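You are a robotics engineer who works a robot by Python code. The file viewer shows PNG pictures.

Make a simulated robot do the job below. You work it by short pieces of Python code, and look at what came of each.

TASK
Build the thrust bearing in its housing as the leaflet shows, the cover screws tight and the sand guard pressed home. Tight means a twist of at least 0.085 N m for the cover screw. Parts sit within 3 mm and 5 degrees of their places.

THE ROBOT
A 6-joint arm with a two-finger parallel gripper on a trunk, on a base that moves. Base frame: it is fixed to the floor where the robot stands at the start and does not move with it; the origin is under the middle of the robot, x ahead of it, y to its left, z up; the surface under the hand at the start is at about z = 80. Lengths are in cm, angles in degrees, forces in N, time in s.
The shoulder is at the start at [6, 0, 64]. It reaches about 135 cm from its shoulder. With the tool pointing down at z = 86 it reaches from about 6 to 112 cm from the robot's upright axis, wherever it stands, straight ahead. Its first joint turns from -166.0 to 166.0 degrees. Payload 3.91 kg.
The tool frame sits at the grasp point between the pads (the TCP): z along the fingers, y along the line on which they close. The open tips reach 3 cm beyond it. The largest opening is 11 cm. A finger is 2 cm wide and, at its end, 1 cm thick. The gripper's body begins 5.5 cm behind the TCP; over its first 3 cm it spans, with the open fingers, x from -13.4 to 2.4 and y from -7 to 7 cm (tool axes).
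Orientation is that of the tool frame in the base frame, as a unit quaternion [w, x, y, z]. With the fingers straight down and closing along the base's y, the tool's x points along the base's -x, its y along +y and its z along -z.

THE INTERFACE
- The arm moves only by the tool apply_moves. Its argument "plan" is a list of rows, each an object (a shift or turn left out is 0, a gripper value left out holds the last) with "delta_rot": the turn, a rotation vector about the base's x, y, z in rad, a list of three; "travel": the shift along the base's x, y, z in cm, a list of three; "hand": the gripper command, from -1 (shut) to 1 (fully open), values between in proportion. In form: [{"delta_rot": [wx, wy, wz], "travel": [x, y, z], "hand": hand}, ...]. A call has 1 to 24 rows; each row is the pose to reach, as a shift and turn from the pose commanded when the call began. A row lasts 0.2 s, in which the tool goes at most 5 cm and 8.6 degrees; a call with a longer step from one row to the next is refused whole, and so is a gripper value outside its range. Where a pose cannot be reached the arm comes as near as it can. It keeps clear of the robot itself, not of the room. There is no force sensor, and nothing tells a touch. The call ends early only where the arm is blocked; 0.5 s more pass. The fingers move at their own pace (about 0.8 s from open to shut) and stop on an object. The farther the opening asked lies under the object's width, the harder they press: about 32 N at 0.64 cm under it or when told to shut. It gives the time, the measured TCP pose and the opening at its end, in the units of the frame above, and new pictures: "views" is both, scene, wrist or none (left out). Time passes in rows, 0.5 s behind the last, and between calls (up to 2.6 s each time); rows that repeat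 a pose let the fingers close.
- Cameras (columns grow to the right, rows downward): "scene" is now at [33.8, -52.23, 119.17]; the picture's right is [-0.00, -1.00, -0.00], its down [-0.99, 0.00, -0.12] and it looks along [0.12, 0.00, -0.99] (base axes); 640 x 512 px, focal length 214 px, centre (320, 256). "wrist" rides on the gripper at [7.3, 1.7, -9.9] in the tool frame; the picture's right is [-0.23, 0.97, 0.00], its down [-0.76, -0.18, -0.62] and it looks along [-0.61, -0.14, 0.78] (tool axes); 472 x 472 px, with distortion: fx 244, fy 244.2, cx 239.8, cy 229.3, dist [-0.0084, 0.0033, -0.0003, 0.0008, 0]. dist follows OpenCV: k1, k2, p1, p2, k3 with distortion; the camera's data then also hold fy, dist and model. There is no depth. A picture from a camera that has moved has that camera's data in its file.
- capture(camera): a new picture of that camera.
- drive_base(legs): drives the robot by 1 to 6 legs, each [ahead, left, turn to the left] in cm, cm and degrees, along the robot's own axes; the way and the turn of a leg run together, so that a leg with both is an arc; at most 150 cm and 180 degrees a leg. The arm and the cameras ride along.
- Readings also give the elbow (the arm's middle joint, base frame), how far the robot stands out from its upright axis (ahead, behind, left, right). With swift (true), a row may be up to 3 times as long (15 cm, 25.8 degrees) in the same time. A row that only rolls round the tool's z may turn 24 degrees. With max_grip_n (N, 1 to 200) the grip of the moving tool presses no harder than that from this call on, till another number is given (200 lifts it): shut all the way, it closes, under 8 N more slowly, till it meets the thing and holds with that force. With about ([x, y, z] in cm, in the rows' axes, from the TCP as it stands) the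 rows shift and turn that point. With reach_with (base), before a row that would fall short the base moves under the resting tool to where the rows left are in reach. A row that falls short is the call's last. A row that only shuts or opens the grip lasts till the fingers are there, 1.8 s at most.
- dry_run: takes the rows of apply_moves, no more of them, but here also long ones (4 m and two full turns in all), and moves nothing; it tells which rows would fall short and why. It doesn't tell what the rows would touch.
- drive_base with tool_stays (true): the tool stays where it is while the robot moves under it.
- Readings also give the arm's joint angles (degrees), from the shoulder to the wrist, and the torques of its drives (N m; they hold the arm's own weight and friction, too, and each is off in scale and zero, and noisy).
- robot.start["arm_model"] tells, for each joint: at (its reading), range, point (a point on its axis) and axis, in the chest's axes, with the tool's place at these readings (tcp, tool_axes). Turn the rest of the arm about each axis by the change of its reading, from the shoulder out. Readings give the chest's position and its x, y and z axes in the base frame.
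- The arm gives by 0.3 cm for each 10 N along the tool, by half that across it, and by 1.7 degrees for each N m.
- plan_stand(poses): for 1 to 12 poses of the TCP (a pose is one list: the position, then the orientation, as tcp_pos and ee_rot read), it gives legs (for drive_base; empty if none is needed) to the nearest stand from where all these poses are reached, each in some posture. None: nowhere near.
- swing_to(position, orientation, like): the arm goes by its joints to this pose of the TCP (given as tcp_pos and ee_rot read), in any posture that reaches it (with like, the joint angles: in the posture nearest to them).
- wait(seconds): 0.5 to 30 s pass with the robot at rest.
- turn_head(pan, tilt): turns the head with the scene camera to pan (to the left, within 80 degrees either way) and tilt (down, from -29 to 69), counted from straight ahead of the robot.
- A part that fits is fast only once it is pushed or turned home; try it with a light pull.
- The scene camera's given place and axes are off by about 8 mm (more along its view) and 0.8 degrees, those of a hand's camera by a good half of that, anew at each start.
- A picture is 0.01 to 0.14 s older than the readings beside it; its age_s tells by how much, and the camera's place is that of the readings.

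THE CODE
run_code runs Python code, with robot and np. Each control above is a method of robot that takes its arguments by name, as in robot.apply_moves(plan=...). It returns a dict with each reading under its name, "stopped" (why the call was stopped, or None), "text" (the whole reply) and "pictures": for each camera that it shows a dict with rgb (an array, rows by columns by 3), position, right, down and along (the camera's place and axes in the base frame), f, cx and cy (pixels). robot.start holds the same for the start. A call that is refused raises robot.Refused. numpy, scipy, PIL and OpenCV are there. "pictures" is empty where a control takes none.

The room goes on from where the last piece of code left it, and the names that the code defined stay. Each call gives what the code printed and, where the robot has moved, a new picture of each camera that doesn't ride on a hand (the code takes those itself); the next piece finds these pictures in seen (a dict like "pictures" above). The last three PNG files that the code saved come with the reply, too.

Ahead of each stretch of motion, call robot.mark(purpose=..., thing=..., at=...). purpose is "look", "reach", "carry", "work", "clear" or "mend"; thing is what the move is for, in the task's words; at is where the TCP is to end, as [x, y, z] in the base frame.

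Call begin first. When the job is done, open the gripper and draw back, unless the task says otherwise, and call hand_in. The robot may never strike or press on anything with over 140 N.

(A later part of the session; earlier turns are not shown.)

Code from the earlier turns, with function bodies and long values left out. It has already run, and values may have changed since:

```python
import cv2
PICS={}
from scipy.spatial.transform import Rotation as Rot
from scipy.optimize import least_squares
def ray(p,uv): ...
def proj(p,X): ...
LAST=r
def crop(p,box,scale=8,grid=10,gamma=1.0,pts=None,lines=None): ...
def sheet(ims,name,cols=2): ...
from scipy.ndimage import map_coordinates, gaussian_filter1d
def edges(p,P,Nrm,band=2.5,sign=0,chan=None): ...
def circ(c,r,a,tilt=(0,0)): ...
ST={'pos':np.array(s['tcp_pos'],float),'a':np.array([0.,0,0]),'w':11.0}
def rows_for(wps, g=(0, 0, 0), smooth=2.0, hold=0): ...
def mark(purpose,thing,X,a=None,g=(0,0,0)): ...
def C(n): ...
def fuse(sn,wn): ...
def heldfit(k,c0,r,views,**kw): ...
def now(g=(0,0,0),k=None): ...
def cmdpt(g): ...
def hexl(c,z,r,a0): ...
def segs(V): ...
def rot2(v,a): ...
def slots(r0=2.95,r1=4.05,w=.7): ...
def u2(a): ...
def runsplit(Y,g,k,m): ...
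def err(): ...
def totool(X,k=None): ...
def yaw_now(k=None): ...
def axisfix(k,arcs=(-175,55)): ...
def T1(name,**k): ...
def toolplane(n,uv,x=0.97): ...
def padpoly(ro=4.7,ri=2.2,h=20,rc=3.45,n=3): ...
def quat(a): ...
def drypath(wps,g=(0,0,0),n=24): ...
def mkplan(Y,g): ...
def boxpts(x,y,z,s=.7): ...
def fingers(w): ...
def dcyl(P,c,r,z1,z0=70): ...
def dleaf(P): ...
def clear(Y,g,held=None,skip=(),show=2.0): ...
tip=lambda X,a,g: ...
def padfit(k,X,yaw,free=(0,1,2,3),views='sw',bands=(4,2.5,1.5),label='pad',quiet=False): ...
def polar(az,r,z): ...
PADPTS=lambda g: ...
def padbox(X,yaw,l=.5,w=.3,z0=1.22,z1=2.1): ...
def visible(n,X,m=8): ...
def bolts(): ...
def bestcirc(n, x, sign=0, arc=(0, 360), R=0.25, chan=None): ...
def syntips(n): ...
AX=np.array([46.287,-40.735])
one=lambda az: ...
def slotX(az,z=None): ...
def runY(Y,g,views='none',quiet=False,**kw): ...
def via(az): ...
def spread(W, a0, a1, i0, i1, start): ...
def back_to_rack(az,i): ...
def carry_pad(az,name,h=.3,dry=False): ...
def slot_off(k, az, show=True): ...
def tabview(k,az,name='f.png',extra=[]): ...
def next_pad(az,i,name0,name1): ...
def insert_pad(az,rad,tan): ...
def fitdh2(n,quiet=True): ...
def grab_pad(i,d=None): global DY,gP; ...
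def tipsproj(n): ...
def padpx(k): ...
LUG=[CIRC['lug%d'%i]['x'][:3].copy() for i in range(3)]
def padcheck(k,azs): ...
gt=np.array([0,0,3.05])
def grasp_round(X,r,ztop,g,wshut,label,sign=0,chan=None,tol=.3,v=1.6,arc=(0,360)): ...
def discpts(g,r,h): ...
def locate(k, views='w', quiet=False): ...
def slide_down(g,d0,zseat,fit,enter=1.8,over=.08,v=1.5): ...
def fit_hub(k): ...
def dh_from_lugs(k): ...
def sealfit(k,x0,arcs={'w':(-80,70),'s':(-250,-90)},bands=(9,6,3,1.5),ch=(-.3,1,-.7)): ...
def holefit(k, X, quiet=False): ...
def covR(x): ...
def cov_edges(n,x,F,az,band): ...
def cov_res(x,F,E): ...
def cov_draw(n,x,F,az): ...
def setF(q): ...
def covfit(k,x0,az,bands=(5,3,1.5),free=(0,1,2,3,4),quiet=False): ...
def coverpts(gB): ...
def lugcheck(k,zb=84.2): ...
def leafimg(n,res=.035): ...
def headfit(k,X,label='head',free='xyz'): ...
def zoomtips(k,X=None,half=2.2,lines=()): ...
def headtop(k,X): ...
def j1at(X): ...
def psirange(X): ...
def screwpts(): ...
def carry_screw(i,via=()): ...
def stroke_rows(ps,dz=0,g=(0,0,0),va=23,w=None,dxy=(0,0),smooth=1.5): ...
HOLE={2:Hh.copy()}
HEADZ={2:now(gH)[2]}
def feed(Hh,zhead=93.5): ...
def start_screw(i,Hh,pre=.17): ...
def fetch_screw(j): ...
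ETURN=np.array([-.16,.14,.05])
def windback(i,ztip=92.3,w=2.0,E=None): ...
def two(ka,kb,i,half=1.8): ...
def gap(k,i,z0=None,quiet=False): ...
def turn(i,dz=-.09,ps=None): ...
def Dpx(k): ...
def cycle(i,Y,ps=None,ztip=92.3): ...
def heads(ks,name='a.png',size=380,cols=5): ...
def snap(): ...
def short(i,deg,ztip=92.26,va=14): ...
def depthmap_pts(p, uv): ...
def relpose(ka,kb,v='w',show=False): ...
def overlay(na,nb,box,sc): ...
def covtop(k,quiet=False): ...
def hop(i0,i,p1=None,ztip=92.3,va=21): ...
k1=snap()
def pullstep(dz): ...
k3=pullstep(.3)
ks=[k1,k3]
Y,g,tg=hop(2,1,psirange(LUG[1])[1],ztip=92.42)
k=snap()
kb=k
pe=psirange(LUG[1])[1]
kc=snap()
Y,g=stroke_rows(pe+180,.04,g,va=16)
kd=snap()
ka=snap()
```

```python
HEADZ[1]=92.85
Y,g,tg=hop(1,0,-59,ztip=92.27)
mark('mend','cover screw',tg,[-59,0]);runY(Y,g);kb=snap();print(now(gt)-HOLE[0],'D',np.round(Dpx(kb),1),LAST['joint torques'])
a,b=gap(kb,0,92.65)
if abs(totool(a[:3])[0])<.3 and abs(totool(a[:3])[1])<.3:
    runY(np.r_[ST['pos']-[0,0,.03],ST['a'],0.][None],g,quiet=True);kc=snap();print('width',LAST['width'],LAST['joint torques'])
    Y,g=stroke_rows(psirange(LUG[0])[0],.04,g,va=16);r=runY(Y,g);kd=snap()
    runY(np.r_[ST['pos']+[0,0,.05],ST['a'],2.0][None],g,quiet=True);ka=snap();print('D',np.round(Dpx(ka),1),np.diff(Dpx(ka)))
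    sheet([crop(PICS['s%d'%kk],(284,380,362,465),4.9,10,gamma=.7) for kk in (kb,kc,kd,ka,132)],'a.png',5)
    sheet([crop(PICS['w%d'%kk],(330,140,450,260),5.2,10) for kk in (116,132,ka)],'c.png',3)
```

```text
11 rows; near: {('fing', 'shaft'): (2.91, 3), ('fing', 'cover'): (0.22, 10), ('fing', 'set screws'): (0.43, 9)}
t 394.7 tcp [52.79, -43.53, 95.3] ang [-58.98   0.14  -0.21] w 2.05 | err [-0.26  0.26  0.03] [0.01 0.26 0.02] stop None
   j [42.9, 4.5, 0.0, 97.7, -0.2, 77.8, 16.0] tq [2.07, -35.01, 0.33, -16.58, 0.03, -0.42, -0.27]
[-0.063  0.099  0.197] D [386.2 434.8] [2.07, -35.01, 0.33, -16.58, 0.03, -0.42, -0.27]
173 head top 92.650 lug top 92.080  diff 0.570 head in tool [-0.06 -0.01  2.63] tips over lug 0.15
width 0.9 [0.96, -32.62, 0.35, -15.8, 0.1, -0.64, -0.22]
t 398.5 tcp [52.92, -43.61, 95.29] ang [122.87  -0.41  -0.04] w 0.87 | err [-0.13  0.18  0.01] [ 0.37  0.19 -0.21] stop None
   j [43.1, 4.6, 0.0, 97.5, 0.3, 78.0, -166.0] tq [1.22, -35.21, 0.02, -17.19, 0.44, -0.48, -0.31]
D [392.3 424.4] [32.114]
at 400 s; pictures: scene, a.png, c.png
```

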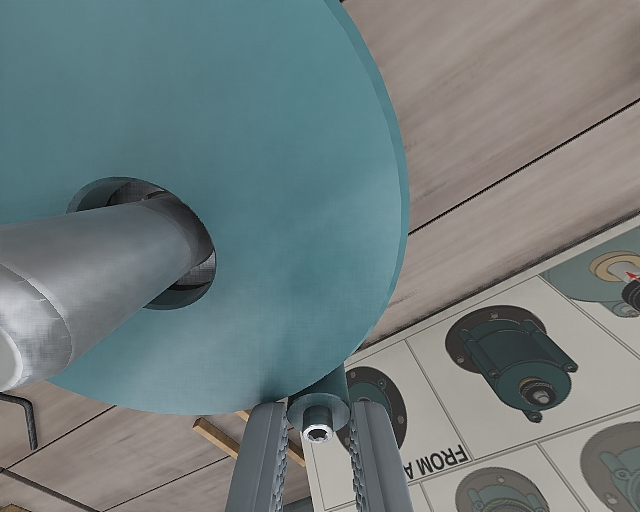

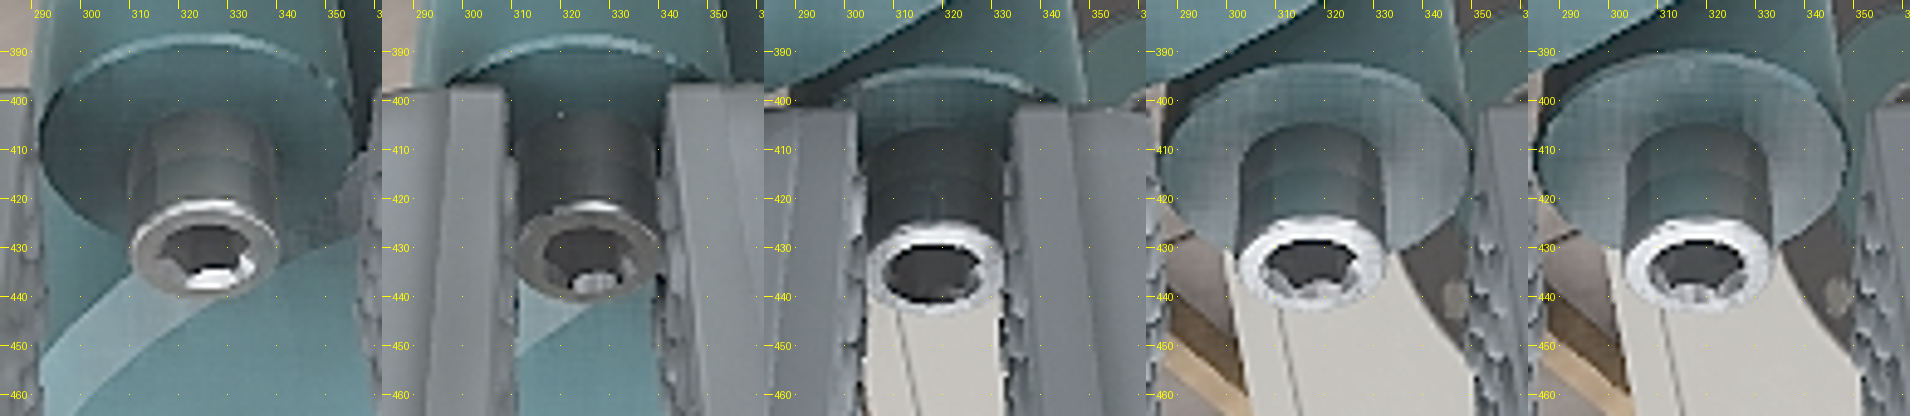

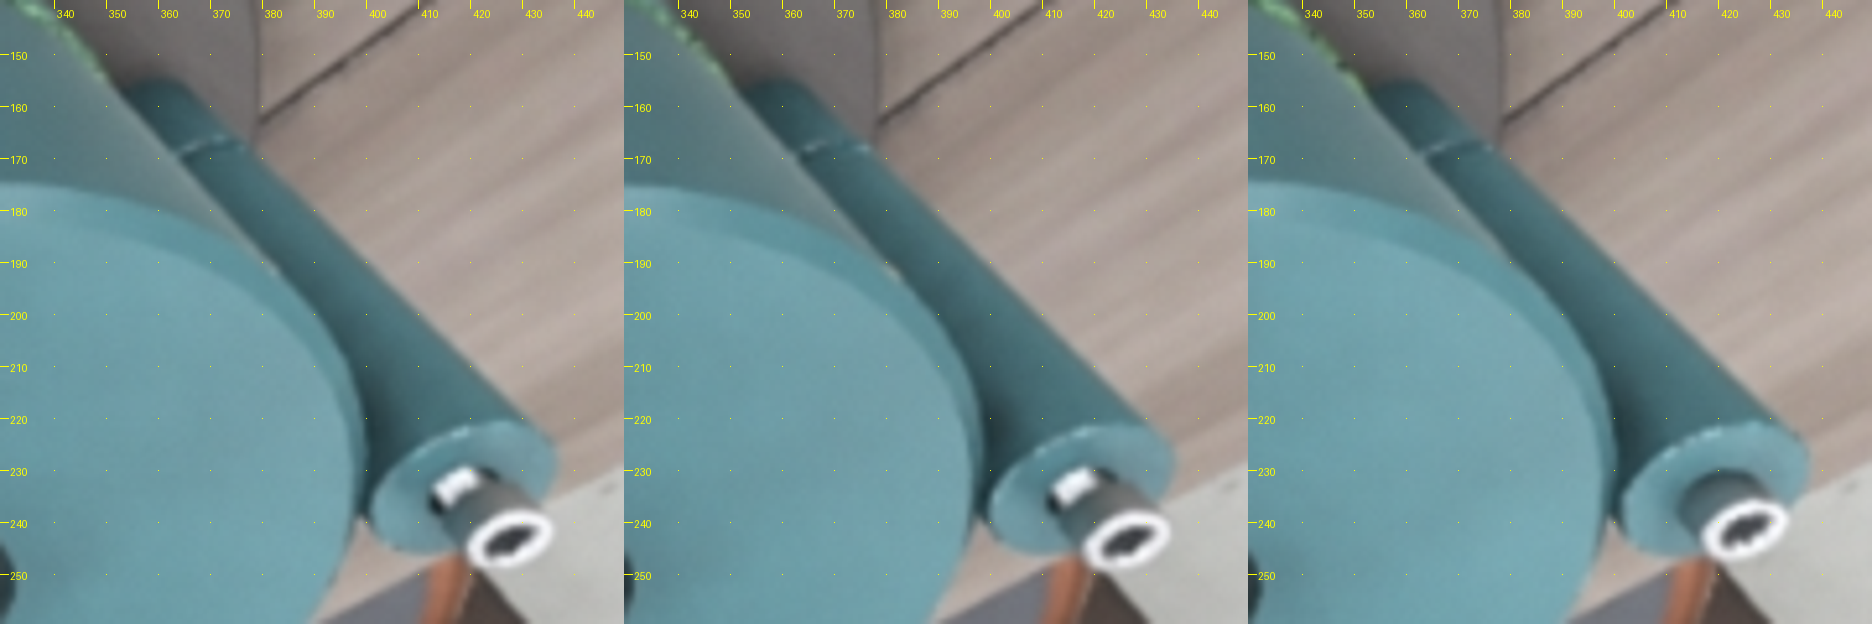

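```python
def covscene(k):
    n='s%d'%k;x=np.r_[AX,92.03]
    for band in (10,5,2.5,1.5):
        E=[]
        for r,dz,sg,a0,a1 in ((1.59,0,1,0,360),(5.87,0,-1,0,360)):
            aa=np.radians(np.linspace(a0,a1,180));P,Nn=circ(x+[0,0,dz],r,aa);uv,nn,ok,b=edges(C(n),P,Nn,band,sg,(0,.5,.5));E.append((r,aa[ok],uv[ok],nn[ok]))
        so=least_squares(lambda y:np.concatenate([((proj(C(n),circ(y,r,a)[0])-uv)*nn).sum(1) for r,a,uv,nn in E]),x,loss='cauchy',f_scale=max(.5,band/4));x=so.x
    print(k,'psi %.0f'%yaw_now(k)[0],'centre',(x[:2]-AX).round(2),'z %.2f'%x[2],'inl %.2f'%np.mean(abs(so.fun)<.8),len(so.fun))
for kk in (112,113,116,120,124,128,132,133,ka): covscene(kk)
for kk in (114,115,119,123,127,131,134,135,138,139,152,154,159): covscene(kk)
```

```text
112 psi 123 centre [-0.   -0.03] z 91.95 inl 0.62 214
113 psi 123 centre [-0.02 -0.05] z 92.06 inl 0.64 210
116 psi 123 centre [ 0.01 -0.11] z 92.01 inl 0.61 218
120 psi 123 centre [-0.02 -0.13] z 92.01 inl 0.61 215
124 psi 123 centre [ 0.01 -0.14] z 91.99 inl 0.63 206
128 psi 123 centre [ 0.03 -0.09] z 92.02 inl 0.60 209
132 psi 123 centre [ 0.02 -0.1 ] z 92.00 inl 0.58 212
133 psi 123 centre [ 0.02 -0.08] z 92.00 inl 0.62 212
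176 psi 123 centre [ 0.03 -0.12] z 92.12 inl 0.65 194
114 psi 151 centre [0.04 0.07] z 92.13 inl 0.71 169
115 psi 151 centre [0.09 0.09] z 92.00 inl 0.56 165
119 psi 151 centre [ 0.05 -0.01] z 92.08 inl 0.78 152
123 psi 151 centre [0.06 0.03] z 92.13 inl 0.72 149
127 psi 151 centre [0.02 0.08] z 91.98 inl 0.64 153
131 psi 151 centre [0.06 0.13] z 92.04 inl 0.59 140
134 psi 151 centre [0.13 0.03] z 92.07 inl 0.68 153
135 psi 151 centre [0.13 0.01] z 92.07 inl 0.70 145
138 psi 151 centre [0.21 0.04] z 92.05 inl 0.61 153
139 psi 151 centre [0.17 0.02] z 91.99 inl 0.53 191
152 psi 151 centre [ 0.07 -0.  ] z 92.01 inl 0.67 165
154 psi 151 centre [-0.02 -0.22] z 92.13 inl 0.67 200
159 psi 151 centre [ 0.15 -0.06] z 92.05 inl 0.68 140
at 400 s; pictures: none, as the robot has not moved
```

```python
def gray_(n): return PICS[n]['rgb'].astype(float)@[.2,.5,.3]
def prof_shift(na,nb,P,Nn,Pb,half=4,rng=9):
    pa,pb=C(na),C(nb);ua=proj(pa,P);ub=proj(pb,Pb);T=proj(pa,P+.01*Nn[1])-ua;n=np.c_[T[:,1],-T[:,0]];n/=np.linalg.norm(n,axis=1)[:,None]+1e-12;t=np.c_[-n[:,1],n[:,0]]
    s=np.arange(-half,half+.01,.5);sh=np.arange(-rng,rng+.01,.25);A=gaussian_filter(gray_(na),.7);B=gaussian_filter(gray_(nb),.7);h,w=A.shape
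    def samp(I,u,ss): return np.mean([map_coordinates(I,[(u[:,1,None]+t[:,1,None]*o+n[:,1,None]*ss),(u[:,0,None]+t[:,0,None]*o+n[:,0,None]*ss)],order=1,mode='nearest') for o in(-1.5,0,1.5)],0)
    a=samp(A,ua,s);a-=a.mean(1)[:,None];na_=np.linalg.norm(a,axis=1);sc=[]
    for d in sh:
        b=samp(B,ub,s+d);b-=b.mean(1)[:,None];nb_=np.linalg.norm(b,axis=1);sc.append((a*b).sum(1)/(.5*(na_**2+nb_**2)+1e-9))
    sc=np.array(sc).T;j=sc.argmax(1).clip(1,len(sh)-2);i=np.arange(len(j));y0,y1,y2=sc[i,j-1],sc[i,j],sc[i,j+1]
    d=sh[j]+.25*.5*(y0-y2)/np.minimum(y0-2*y1+y2,-1e-9)
    ok=(y1>.9)&(na_>15)&(ua[:,0]>8)&(ua[:,0]<w-8)&(ua[:,1]>8)&(ua[:,1]<h-8)&(((P-pa['position'])@pa['along'])>1.5)
    if na[0]=='w': ok&=(ua[:,1]<292-ua[:,0]*.1)&~((ua[:,1]>168)&(((ua[:,0]>165)&(ua[:,0]<222))|((ua[:,0]>246)&(ua[:,0]<300))))
    else: ok&=~((ua[:,1]>392)&(((ua[:,0]>215)&(ua[:,0]<290))|((ua[:,0]>346)&(ua[:,0]<420))))
    return ub+n*d[:,None],n,ok
from scipy.ndimage import gaussian_filter
def hidden(p,P):
    o=np.array(p['position']);bad=np.zeros(len(P),bool)
    for f in np.linspace(.04,.9,40):
        q=P+(o-P)*f;r=np.hypot(*(q[:,:2]-AX).T);bad|=((r<5.8)&(q[:,2]<91.9)&(r>1.7))|((r<.98)&(q[:,2]<95))
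        for l in LUG: bad|=(np.hypot(*(q[:,:2]-l[:2]).T)<1.0)&(q[:,2]<91.9)
    return bad
def bgfit(ka,kb,v):
    pa,pb=C(v+str(ka)),C(v+str(kb));A=cv2.cvtColor(pa['rgb'],cv2.COLOR_RGB2GRAY);B=cv2.cvtColor(pb['rgb'],cv2.COLOR_RGB2GRAY)
    h,w=A.shape;U,V=np.meshgrid(np.arange(w),np.arange(h));m=np.ones((h,w),np.uint8)
    if v=='w': m[V>300-U*.1-10]=0;m[(V>160)&(U>160)&(U<305)]=0
    else: m[(V>385)&(U>205)&(U<435)]=0
    pts=cv2.goodFeaturesToTrack(A,400,.002,5,mask=m,blockSize=7).reshape(-1,2);P=depthmap_pts(pa,pts);d=ray(pa,pts);o=np.array(pa['position']);bad=P[:,0]<30
    for z in np.linspace(82,95,14): q=o+d*((z-o[2])/d[:,2])[:,None];bad|=np.hypot(*(q[:,:2]-AX).T)<(9.2 if z<93.5 else 2)
    pts,P=pts[~bad],P[~bad];nA=(A/A.mean()*110).clip(0,255).astype(np.uint8);nB=(B/B.mean()*110).clip(0,255).astype(np.uint8)
    q,st,e=cv2.calcOpticalFlowPyrLK(nA,nB,pts.astype(np.float32),proj(pb,P).astype(np.float32),winSize=(21,21),maxLevel=1,flags=cv2.OPTFLOW_USE_INITIAL_FLOW);ok=st.ravel()==1
    return P[ok],q[ok]
def covdiff(ka,kb):
    FE=[(AX,92.03,5.87),(AX,91.75,6.15),(AX,92.03,1.56),(AX,84.2,6.15)]+[(l[:2],92.03,1.09) for l in LUG]
    BG={v:bgfit(ka,kb,v) for v in'ws'};OB=[]
    for v in 'ws':
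        for c,z,r in FE:
            P,Nn=circ(np.r_[c,z],r,np.linspace(0,6.283,int(30+25*r),endpoint=False));uv,n,ok=prof_shift(v+str(ka),v+str(kb),P,Nn,P,rng=9 if v=='s' else 4);ok&=~hidden(C(v+str(ka)),P)
            if z<85: ok&=False
            OB.append((v,P[ok],uv[ok],n[ok]))
    T=now(k=kb);c0=np.r_[AX,92.03];cs=np.array(C('s%d'%kb)['position'])
    def pr(v,P,y):
        Q=(P-T-y[5:8])@Rot.from_rotvec(y[8:11]).as_matrix()+T
        if v=='s': Q=(Q-cs)@Rot.from_rotvec(y[11:14]).as_matrix()+cs
        return proj(C(v+str(kb)),Q)
    def res(y):
        R=Rot.from_rotvec([y[3],y[4],y[14]]).as_matrix()
        return np.concatenate([((pr(v,(P-c0)@R.T+c0+y[:3],y)-uv)*n).sum(1) for v,P,uv,n in OB if len(P)]+[(pr(v,P,y)-q).ravel() for v,(P,q) in BG.items()]+[y[5:8]*3,y[11:14]*100])
    so=least_squares(res,np.zeros(15),loss='cauchy',f_scale=.4);y=so.x;R=Rot.from_rotvec([y[3],y[4],y[14]]).as_matrix()
    dl=[((np.r_[l[:2],92.03]-c0)@R.T+c0+y[:3])[2]-92.03 for l in LUG]
    print(ka,'->',kb,'top shift',y[:3].round(2),'lug rise',np.round(dl,2),'tilt %.2f'%np.degrees(np.hypot(y[3],y[4])),'yaw %.2f'%np.degrees(y[14]),'n',sum(len(o[1]) for o in OB),'med %.2f'%np.median(abs(so.fun)))
for a_,b_ in((112,116),(116,124),(116,132),(132,176),(131,135),(131,139),(131,152),(136,162),(136,173),(103,140),(106,151),(96,163)):
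    try: covdiff(a_,b_)
    except Exception as ex: print(a_,b_,repr(ex))
```

```text
112 -> 116 top shift [-0.02 -0.02  0.01] lug rise [ 0.03  0.02 -0.02] tilt 0.24 yaw -0.17 n 298 med 0.19
116 -> 124 top shift [-0. -0. -0.] lug rise [ 0.   -0.01  0.  ] tilt 0.06 yaw -0.02 n 368 med 0.07
116 -> 132 top shift [-0.   -0.   -0.01] lug rise [-0.   -0.01 -0.01] tilt 0.04 yaw 0.01 n 355 med 0.08
132 -> 176 top shift [ 0.07 -0.06  0.09] lug rise [-0.03  0.14  0.17] tilt 0.97 yaw 0.41 n 340 med 0.10
131 -> 135 top shift [ 0.09 -0.01  0.07] lug rise [-0.03  0.12  0.12] tilt 0.82 yaw 0.34 n 204 med 0.16
131 -> 139 top shift [ 0.07 -0.03  0.07] lug rise [-0.04  0.12  0.12] tilt 0.85 yaw 0.91 n 190 med 0.14
131 -> 152 top shift [ 0.03 -0.04  0.09] lug rise [-0.03  0.12  0.16] tilt 0.91 yaw 0.66 n 220 med 0.11
136 -> 162 top shift [-0.04 -0.04  0.03] lug rise [0.02 0.03 0.05] tilt 0.12 yaw 0.21 n 337 med 0.14
136 -> 173 top shift [-0.03 -0.04  0.02] lug rise [ 0.03  0.02 -0.  ] tilt 0.16 yaw 0.12 n 334 med 0.13
103 -> 140 top shift [ 0.15 -0.04  0.08] lug rise [-0.05  0.15  0.15] tilt 1.08 yaw 0.51 n 401 med 0.17
106 -> 151 top shift [ 0.07 -0.06  0.1 ] lug rise [-0.01  0.15  0.17] tilt 0.91 yaw 0.63 n 391 med 0.21
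96 -> 163 top shift [ 0.09 -0.05  0.07] lug rise [-0.04  0.12  0.15] tilt 0.96 yaw 0.42 n 357 med 0.12
at 400 s; pictures: none, as the robot has not moved
```

```python
def headdiff(ka,kb,i,za):
    # rise of the screw's head against its lug, and of both against the room
    a,b=gap(ka,i,za,quiet=True);out=[]
    for nm,c,rs in(('head',a[:3],(.47,.40)),('lug',np.r_[a[:2],HOLE[i][2]],(1.07,))):
        OB=[]
        for v in 'ws':
            for r in rs:
                P,Nn=circ(c,r,np.linspace(0,6.283,48,endpoint=False));uv,n,ok=prof_shift(v+str(ka),v+str(kb),P,Nn,P,half=2.5,rng=6 if v=='s' else 3.5);OB.append((v,P[ok],uv[ok],n[ok]))
        so=least_squares(lambda y:np.concatenate([((proj(C(v+str(kb)),P+y)-uv)*n).sum(1) for v,P,uv,n in OB if len(P)]),np.zeros(3),loss='cauchy',f_scale=.3);out.append(so.x);n_=[len(o[1]) for o in OB]
    print(ka,'->',kb,'head',out[0].round(3),'lug',out[1].round(3),'head-lug',(out[0]-out[1]).round(3),n_)
for a_,b_,z in((116,120,93.05),(120,124,92.95),(124,128,92.86),(128,132,92.77),(132,176,92.7),(131,135,92.7),(135,139,92.63),(139,152,92.63),(139,159,92.63),(136,162,92.63),(162,173,92.63)): headdiff(a_,b_,0,z)
```

```text
116 -> 120 head [-0.023 -0.023 -0.098] lug [-0.035 -0.024 -0.004] head-lug [ 0.012  0.001 -0.094] [20, 21]
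120 -> 124 head [ 0.024 -0.012 -0.111] lug [ 0.027 -0.02  -0.026] head-lug [-0.004  0.008 -0.085] [21, 24]
124 -> 128 head [ 0.028  0.049 -0.055] lug [0.038 0.048 0.024] head-lug [-0.01   0.001 -0.08 ] [23, 27]
128 -> 132 head [-0.017 -0.021 -0.115] lug [-0.013 -0.044 -0.036] head-lug [-0.004  0.024 -0.079] [20, 29]
132 -> 176 head [-0.033  0.034 -0.054] lug [ 0.056  0.016 -0.024] head-lug [-0.09   0.018 -0.03 ] [20, 29]
131 -> 135 head [ 0.022 -0.046 -0.028] lug [ 0.164 -0.035 -0.006] head-lug [-0.142 -0.012 -0.022] [5, 31]
135 -> 139 head [ 0.035  0.038 -0.1  ] lug [ 0.045  0.075 -0.101] head-lug [-0.01  -0.037  0.   ] [14, 21]
139 -> 152 head [-0.046 -0.017  0.039] lug [-0.101 -0.049  0.046] head-lug [ 0.055  0.033 -0.006] [13, 27]
139 -> 159 head [ 0.023 -0.03   0.083] lug [-0.03  -0.112  0.088] head-lug [ 0.053  0.082 -0.005] [14, 28]
136 -> 162 head [-0.014 -0.055 -0.02 ] lug [-0.037 -0.068 -0.021] head-lug [0.023 0.013 0.   ] [20, 19]
162 -> 173 head [ 0.07   0.035 -0.031] lug [ 0.067  0.034 -0.02 ] head-lug [ 0.003  0.001 -0.011] [21, 25]
at 400 s; pictures: none, as the robot has not moved
```

```python
g=np.zeros(3);p1=psirange(LUG[0])[0]
tg=np.r_[HOLE[0][:2]+[.02,0],95.32]-ETURN
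mark('mend','cover screw',tg)
Y,g=rows_for([dict(p=tg,a=[p1-150,0],va=23,w=1.45),dict(d=[0,0,-.9],v=.4)],g,1.0);r=runY(Y,g);kb=snap()
runY(np.r_[ST['pos'],ST['a'],0.][None],g,quiet=True);kc=snap();print('width',LAST['width'],LAST['joint torques'],now(gt))
Y,g=rows_for([dict(a=[p1-10,0],va=14),dict(a=[p1,0],d=[0,0,.9],v=.5)],g,1.0);r=runY(Y,g);kd=snap()
runY(np.r_[ST['pos']+[0,0,.05],ST['a'],2.0][None],g,quiet=True);ka=snap();print('D',np.round(Dpx(ka),1),np.diff(Dpx(ka)))
sheet([crop(PICS['s%d'%kk],(284,380,362,465),4.9,10,gamma=.7) for kk in (176,kb,kc,kd,ka)],'a.png',5)
covdiff(132,ka);headdiff(176,ka,0,92.63)
```

```text
t 401.7 tcp [52.87, -43.71, 95.1] ang [-27.18  -0.05  -0.22] w 1.48 | err [-0.2   0.08  0.73] [-0.22  0.05 -0.27] stop None
   j [43.0, 4.6, 0.0, 97.8, -0.1, 77.6, -15.8] tq [2.53, -23.73, -0.07, -10.52, 0.19, -0.43, -0.39]
width 0.85 [2.27, -23.26, -0.44, -10.3, -0.06, -0.92, -0.38] [ 52.881 -43.624  92.103]
t 405.4 tcp [52.76, -43.32, 95.25] ang [122.36  -0.87   0.09] w 0.88 | err [-0.31  0.47 -0.02] [ 0.68  0.54 -0.72] stop None
   j [42.9, 4.6, 0.0, 97.7, 0.1, 78.4, -165.4] tq [2.22, -31.56, -0.96, -20.36, -0.04, -4.72, -0.27]
D [391.3 424. ] [32.695]
132 -> 180 top shift [-0.01 -0.04  0.01] lug rise [-0.03  0.03  0.03] tilt 0.33 yaw 0.13 n 362 med 0.08
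176 -> 180 head [ 0.056 -0.02  -0.002] lug [-0.032 -0.029  0.001] head-lug [ 0.088  0.009 -0.003] [20, 25]
at 406 s; pictures: scene, a.png
```

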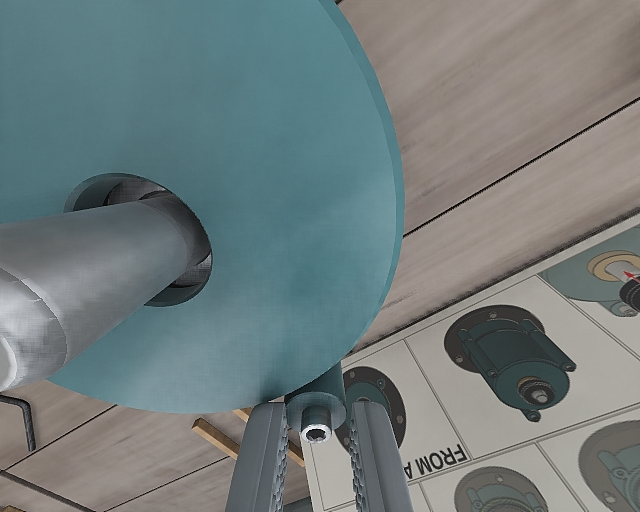

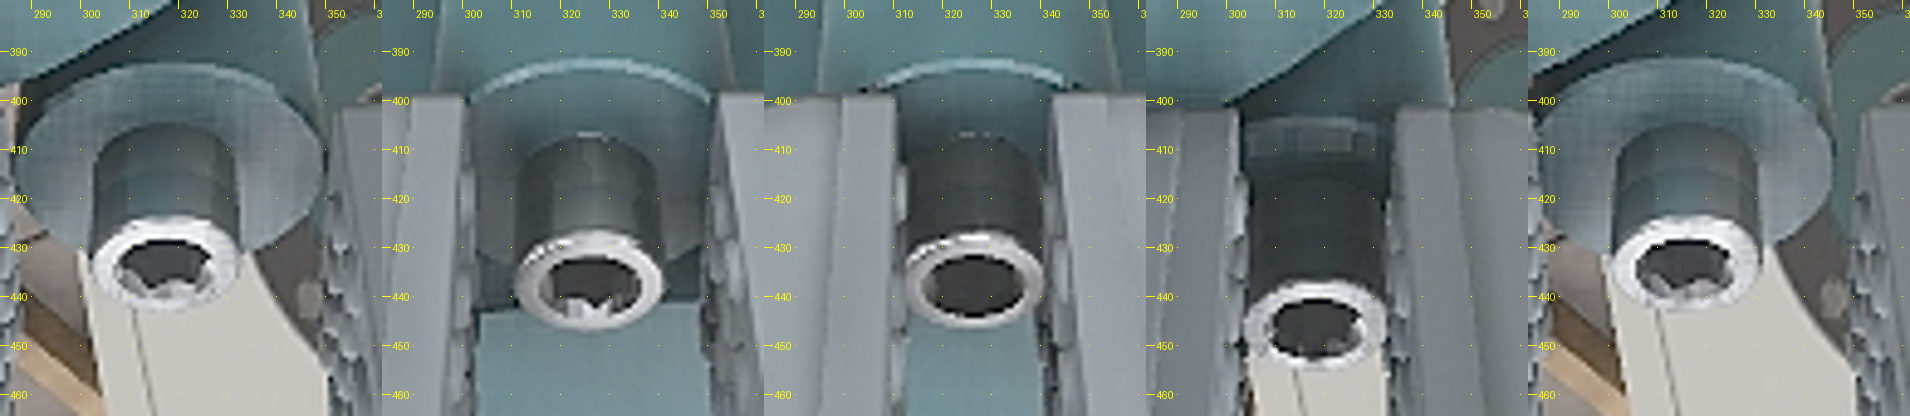

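```python
HOLE[1]=np.array([40.50,-44.99,92.03]);HOLE[2]=np.array([45.50,-33.62,92.05])
Y,g,tg=hop(0,1,ztip=92.3)
mark('reach','cover screw',tg,[psirange(LUG[1])[0],0]);runY(Y,g);kb=snap();print(now(gt)-HOLE[1],'D',np.round(Dpx(kb),1),np.diff(Dpx(kb)),LAST['joint torques'])
a,b=gap(kb,1,92.85);covdiff(103,kb)
sheet([crop(PICS['s%d'%kk],(284,380,362,465),6,10,gamma=.7) for kk in (140,kb)],'a.png',2)
```

```text
11 rows; near: {('fing', 'cover'): (0.25, 10), ('fing', 'set screws'): (0.42, 10)}
t 408.8 tcp [40.5, -45.05, 95.41] ang [113.41  -0.03  -0.25] w 1.99 | err [-0.16  0.08  0.11] [ 0.13 -0.22 -0.03] stop None
   j [52.7, -2.5, 0.0, 105.3, 0.3, 77.1, -166.3] tq [1.87, -26.67, 0.18, -16.34, -0.02, 0.01, -0.42]
[ 0.018 -0.023  0.348] D [392.  431.9] [39.938] [1.87, -26.67, 0.18, -16.34, -0.02, 0.01, -0.42]
181 head top 92.882 lug top 92.179  diff 0.703 head in tool [ 0.02 -0.07  2.55] tips over lug 0.20
103 -> 181 top shift [ 0.03 -0.05  0.02] lug rise [-0.02  0.04  0.04] tilt 0.32 yaw -0.31 n 403 med 0.14
at 409 s; pictures: scene, a.png
```

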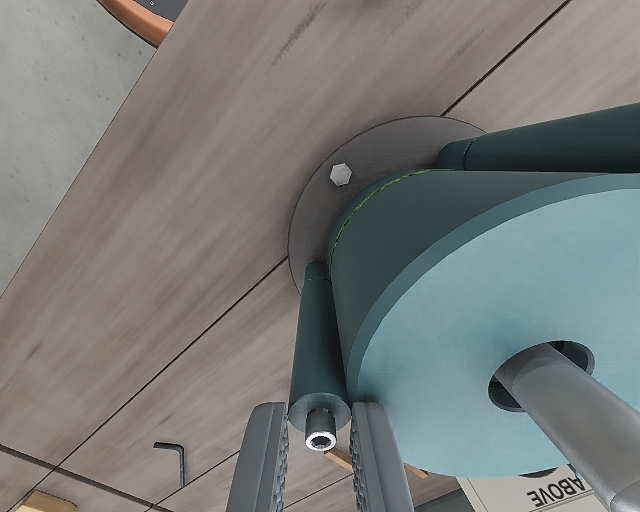

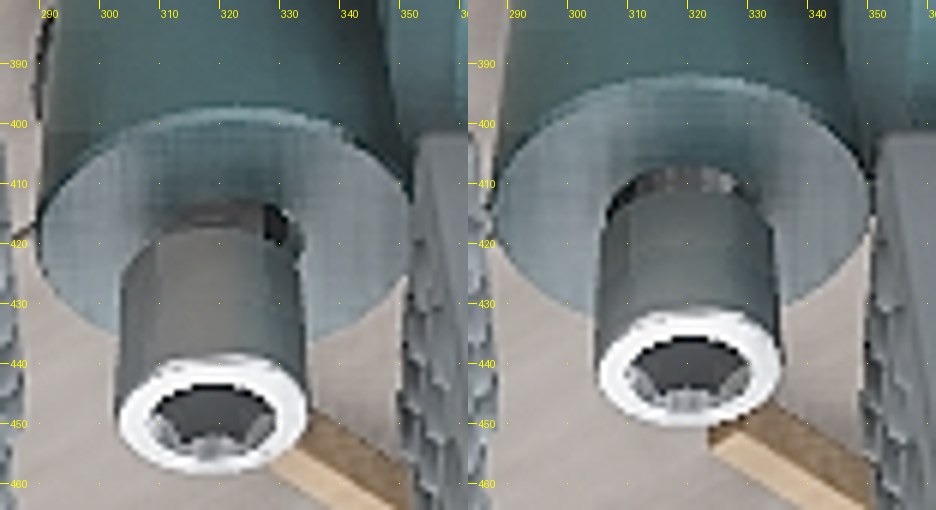

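```python
mark('work','cover screw',ST['pos']-[0,0,.1]);g=np.zeros(3);pe=psirange(LUG[1])[1]
kc,kd=turn(1)
runY(np.r_[ST['pos']+[0,0,.04],ST['a'],2.0][None],g,quiet=True);k1=snap();print('D',np.diff(Dpx(k1)))
tg=np.r_[HOLE[1][:2],92.27+3.05]-ETURN
Y,g=rows_for([dict(p=tg,a=[pe+160,0],va=23)],g,1.5);runY(np.vstack([Y,np.r_[Y[-1,:6],0]]),g,quiet=True);print('width',LAST['width'])
Y,g=stroke_rows(pe,-.04,g);r=runY(Y,g)
runY(np.r_[ST['pos']+[0,0,.04],ST['a'],2.0][None],g,quiet=True);ka=snap();print('D',np.diff(Dpx(ka)))
covdiff(106,ka);headdiff(k1,ka,1,92.76)
sheet([crop(PICS['s%d'%kk],(284,380,362,465),6,10,gamma=.7) for kk in (kb,k1,ka)],'a.png',3)
```

```text
t 413.1 tcp [40.48, -45.03, 95.24] ang [141.46  -0.29   0.22] w 0.89 | err [-0.18  0.1   0.03] [0.01 0.36 0.02] stop None
   j [52.5, -2.4, 0.0, 105.3, -0.1, 77.1, 166.1] tq [0.7, -26.71, -0.42, -17.11, 0.4, 0.1, -0.39]
width 0.89 -> 0.89 sank -0.161
D [37.124]
width 0.87
t 418.8 tcp [40.6, -44.96, 95.31] ang [141.35  -0.14   0.29] w 0.83 | err [-0.06  0.17  0.08] [-0.14  0.29 -0.09] stop None
   j [52.4, -2.4, 0.0, 105.3, -0.3, 77.1, 166.3] tq [0.8, -26.65, 0.18, -16.93, 0.53, 0.38, -0.3]
D [36.043]
106 -> 185 top shift [ 0.01 -0.02  0.05] lug rise [-0.    0.08  0.07] tilt 0.44 yaw -0.30 n 477 med 0.21
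184 -> 185 head [ 0.056 -0.053 -0.051] lug [0.046 0.005 0.01 ] head-lug [ 0.01  -0.059 -0.061] [23, 33]
at 420 s; pictures: scene, a.png
```

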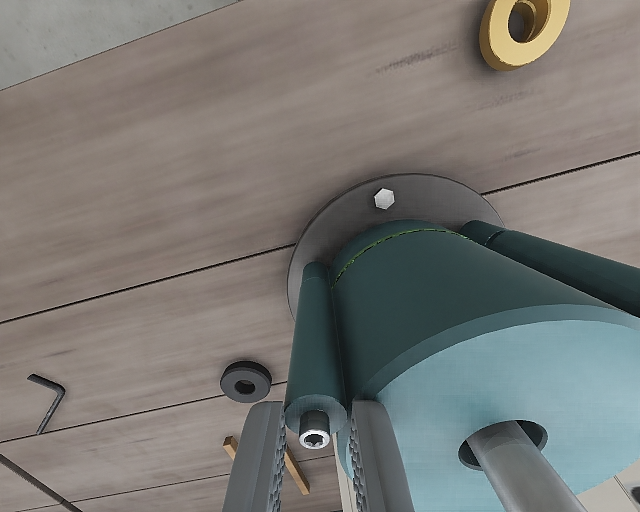

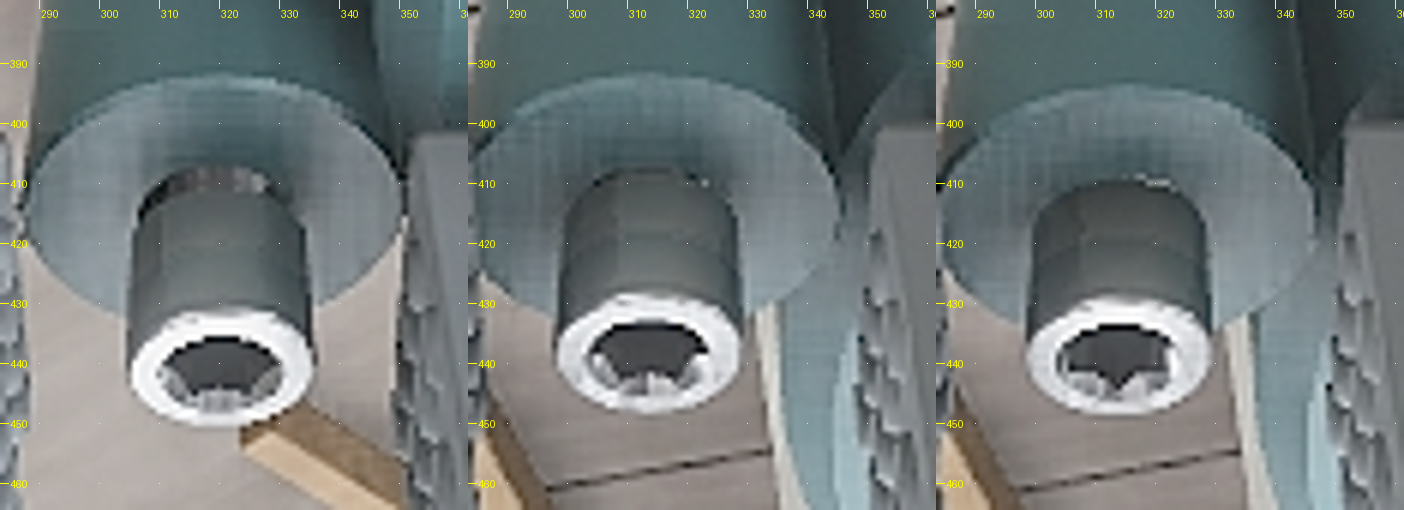

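```python
HEADZ[1]=92.7
Y,g,tg=hop(1,2,ztip=92.33)
mark('reach','cover screw',tg,[psirange(LUG[2])[0],0]);runY(Y,g,swift=True);kb=snap();print(now(gt)-HOLE[2],'D',np.round(Dpx(kb),1),np.diff(Dpx(kb)),LAST['joint torques'])
a,b=gap(kb,2,92.97);covdiff(96,kb);headdiff(163,kb,2,93.06)
sheet([crop(PICS['s%d'%kk],(284,380,362,465),6,10,gamma=.7) for kk in (163,kb)],'a.png',2)
```

```text
19 rows; near: {('fing', 'cover'): (0.28, 18), ('fing', 'set screws'): (0.38, 17)}
t 424.1 tcp [45.65, -33.6, 95.39] ang [125.74  -0.15  -0.05] w 2.03 | err [-0.01  0.16  0.06] [0.15 0.05 0.11] stop None
   j [40.5, -7.1, 0.0, 109.9, 0.2, 77.1, -166.3] tq [1.82, -21.31, -0.44, -16.7, -0.03, 0.02, -0.31]
[0.096 0.029 0.3  ] D [392.5 435. ] [42.503] [1.82, -21.31, -0.44, -16.7, -0.03, 0.02, -0.31]
186 head top 92.989 lug top 92.133  diff 0.857 head in tool [-0.01  0.08  2.41] tips over lug 0.22
96 -> 186 top shift [0.05 0.02 0.02] lug rise [-0.03  0.05  0.05] tilt 0.42 yaw -0.38 n 368 med 0.14
163 -> 186 head [-0.05  -0.025 -0.075] lug [-0.059  0.048 -0.112] head-lug [ 0.008 -0.073  0.038] [20, 4]
at 424 s; pictures: scene, a.png
```

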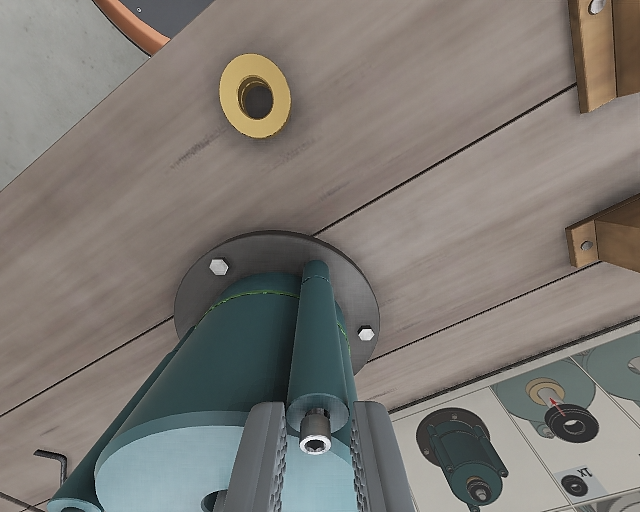

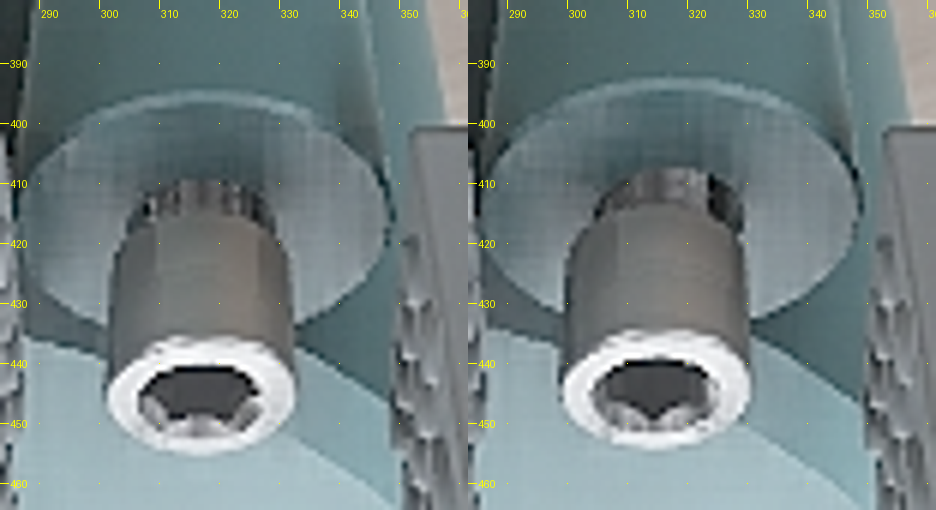

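```python
mark('work','cover screw',ST['pos']-[0,0,.1]);HEADZ[2]=92.98
KS=[kb];kc,kd=turn(2,dz=-.07)
Y0,Y,g=windback(2,92.33);runY(Y0,g,quiet=True);ka=snap();print('   D %.1f'%np.diff(Dpx(ka))[0]);KS.append(ka);HEADZ[2]-=.09
for _ in range(2):
    Y,ks=cycle(2,Y,ztip=92.33);KS.append(ks[-1]);headdiff(KS[-2],KS[-1],2,HEADZ[2]+.09)
covdiff(98,KS[-1]);heads(KS,cols=4,size=460)
```

```text
t 428.4 tcp [45.39, -33.63, 95.37] ang [153.76  -0.14  -0.09] w 0.85 | err [-0.27  0.13  0.11] [0.14 0.09 0.13] stop None
   j [40.5, -7.0, 0.0, 110.0, 0.0, 77.1, 165.8] tq [1.14, -20.71, 0.11, -16.95, 0.51, 0.35, -0.22]
width 0.85 -> 0.85 sank -0.070
   D 38.6
t 437.4 tcp [45.39, -33.57, 95.25] ang [153.29  -0.61  -0.09] w 0.86 | err [-0.27  0.19  0.01] [ 0.35  0.51 -0.35] stop None
   j [40.4, -6.9, 0.0, 109.9, -0.1, 77.4, 166.2] tq [1.31, -18.52, 1.31, -16.84, 0.71, -1.04, -0.25]
width 0.86 -> 0.86 sank -0.087
193 head top 92.837 lug top 91.826  diff 1.011 head in tool [-0.07  0.09  2.54] tips over lug 0.50
   D [392.2 428.3] 36.0
189 -> 193 head [ 0.028 -0.006 -0.052] lug [-0.002  0.001 -0.004] head-lug [ 0.029 -0.006 -0.048] [21, 15]
t 446.3 tcp [45.55, -33.62, 95.17] ang [153.4   -0.28   0.3 ] w 0.83 | err [-0.11  0.14 -0.07] [-0.14  0.39 -0.23] stop None
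   j [40.3, -7.0, 0.0, 109.9, -0.3, 77.2, 166.3] tq [0.8, -21.58, 0.04, -16.44, 0.52, 0.19, -0.18]
width 0.84 -> 0.83 sank -0.200
197 head top 92.676 lug top 92.067  diff 0.609 head in tool [0.01 0.08 2.73] tips over lug 0.29
   D [390.5 423.2] 32.6
193 -> 197 head [-0.019  0.006 -0.155] lug [-0.035  0.024 -0.169] head-lug [ 0.016 -0.018  0.015] [22, 10]
98 -> 197 top shift [0.04 0.02 0.04] lug rise [-0.    0.05  0.06] tilt 0.30 yaw -0.42 n 382 med 0.14
at 447 s; pictures: scene, a.png
```

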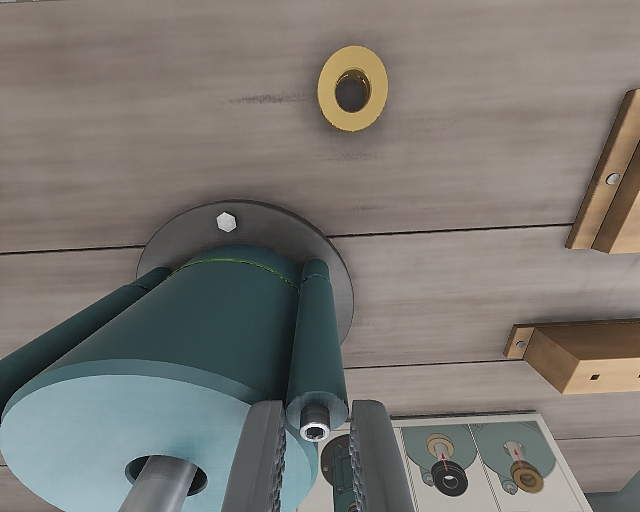

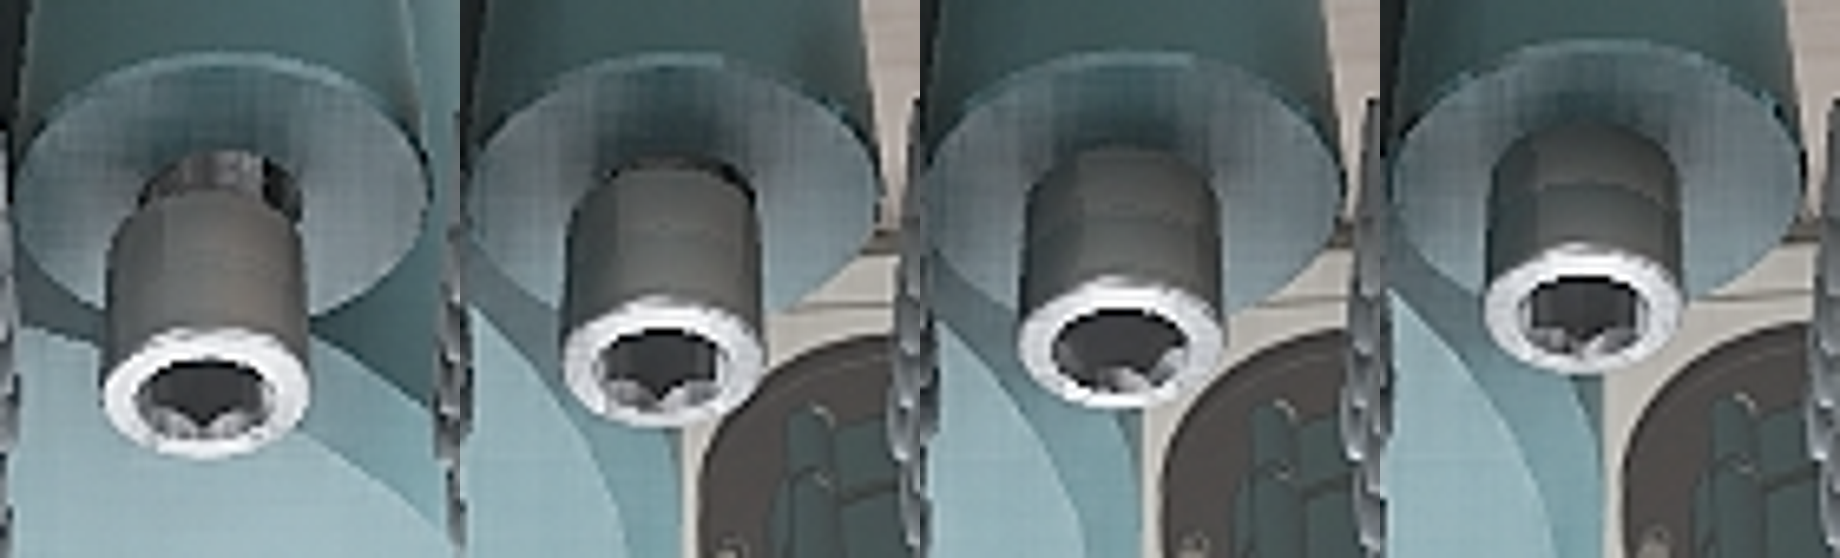

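```python
def tighten(i,deg=210,ztip=92.24,va=13,wound=False):
    g=np.zeros(3);pe=psirange(LUG[i])[1];tg=np.r_[HOLE[i][:2],ztip+3.05]-ETURN
    if not wound:
        Y,g=rows_for([dict(p=tg,a=[pe+deg,0],va=23)],g,1.5);runY(Y,g,quiet=True)
    kb=snap();runY(np.r_[ST['pos'],ST['a'],0.][None],g,quiet=True);w0=LAST['width'];kc=snap()
    Y,g=stroke_rows(pe,0,g,va=va);r=runY(Y,g);kd=snap();print('width',w0,r['width'])
    runY(np.r_[ST['pos']+[0,0,.04],ST['a'],2.0][None],g,quiet=True);ka=snap();print('D %.1f'%np.diff(Dpx(ka))[0]);relpose(kd,ka)
    return kb,kc,kd,ka
kp=KS[-1];kb,kc,kd,ka=tighten(2,ztip=92.27)
covdiff(98,ka);headdiff(kp,ka,2,92.68)
sheet([crop(PICS['s%d'%kk],(284,380,362,465),6,10,gamma=.7) for kk in (kp,kb,kd,ka)],'a.png',4)
```

```text
t 454.8 tcp [45.4, -33.61, 95.19] ang [153.4   -0.11   0.03] w 0.88 | err [-0.26  0.15 -0.08] [ 0.03  0.11 -0.23] stop None
   j [40.5, -7.0, 0.0, 110.0, 0.0, 77.1, 166.1] tq [1.01, -20.75, -0.18, -17.17, 0.44, 0.29, -0.28]
width 0.87 0.88
D 33.4
200 201 shift [0.08 0.06 0.05] rot deg [ 0.02  0.12 -0.13] sd yaw 0.011 n 112 med 0.10
98 -> 201 top shift [0.04 0.03 0.01] lug rise [-0.    0.01  0.02] tilt 0.11 yaw -0.45 n 378 med 0.13
197 -> 201 head [-0.066  0.047 -0.039] lug [-0.065  0.057 -0.035] head-lug [-0.001 -0.01  -0.004] [21, 20]
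at 455 s; pictures: scene, a.png
```

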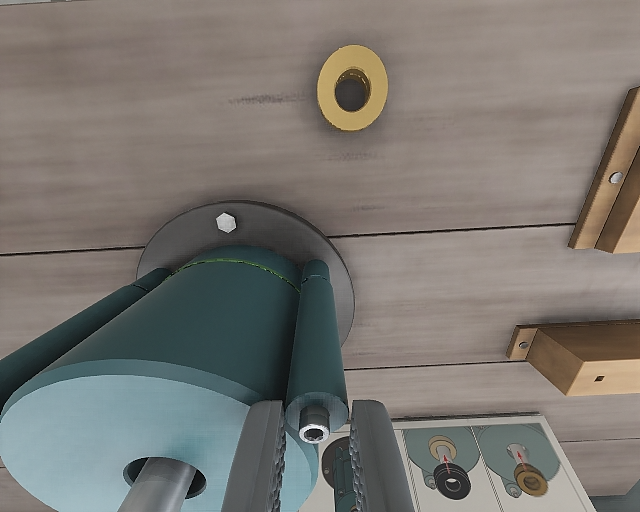

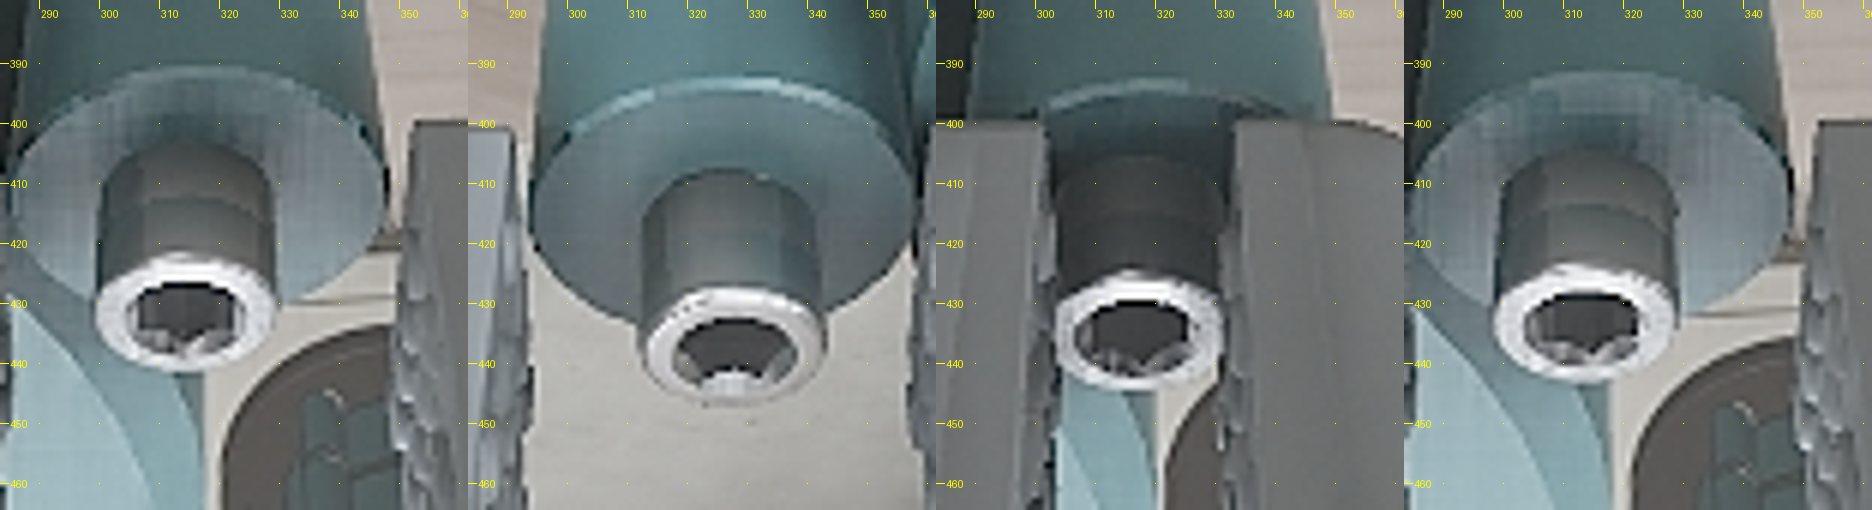

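```python
HEADZ[2]=92.64
Y,g,tg=hop(2,1,ztip=92.25)
mark('reach','cover screw',tg,[psirange(LUG[1])[0],0]);runY(Y,g,swift=True);k0=snap();a,b=gap(k0,1,92.7);print(LAST['joint torques'])
if abs(totool(a[:3])[0])<.3 and abs(totool(a[:3])[1])<.3:
    mark('work','cover screw',tg)
    kb,kc,kd,ka=tighten(1,wound=True,va=16)
    covdiff(106,ka);headdiff(185,ka,1,92.7)
    sheet([crop(PICS['s%d'%kk],(284,380,362,465),6,10,gamma=.7) for kk in (185,kb,kd,ka)],'a.png',4)
```

```text
18 rows; near: {('fing', 'shaft'): (2.95, 4), ('fing', 'cover'): (0.2, 17), ('fing', 'set screws'): (0.39, 16)}
t 459.6 tcp [40.55, -45.0, 95.22] ang [113.67  -0.32  -0.07] w 2.06 | err [-0.11  0.13 -0.03] [0.32 0.07 0.22] stop None
   j [52.6, -2.3, 0.0, 105.3, 0.2, 77.1, -166.3] tq [2.11, -26.13, -0.17, -16.32, -0.07, 0.07, -0.28]
202 head top 92.761 lug top 92.101  diff 0.660 head in tool [-0.01 -0.01  2.5 ] tips over lug 0.11
[2.11, -26.13, -0.17, -16.32, -0.07, 0.07, -0.28]
t 465.3 tcp [40.43, -44.92, 95.22] ang [141.35  -0.07   0.15] w 0.88 | err [-0.23  0.21 -0.03] [-0.07  0.15 -0.09] stop None
   j [52.5, -2.5, 0.0, 105.5, -0.1, 76.8, 166.2] tq [0.56, -27.66, -0.34, -16.91, 0.55, 0.44, -0.28]
width 0.89 0.88
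D 36.1
205 206 shift [-0.07  0.06  0.05] rot deg [-0.03 -0.05 -0.12] sd yaw 0.013 n 65 med 0.11
106 -> 206 top shift [-0.01  0.01  0.02] lug rise [-0.01  0.03  0.02] tilt 0.19 yaw -0.39 n 454 med 0.16
185 -> 206 head [-0.07   0.035 -0.066] lug [-0.067  0.077 -0.07 ] head-lug [-0.003 -0.041  0.004] [22, 25]
at 466 s; pictures: scene, a.png
```

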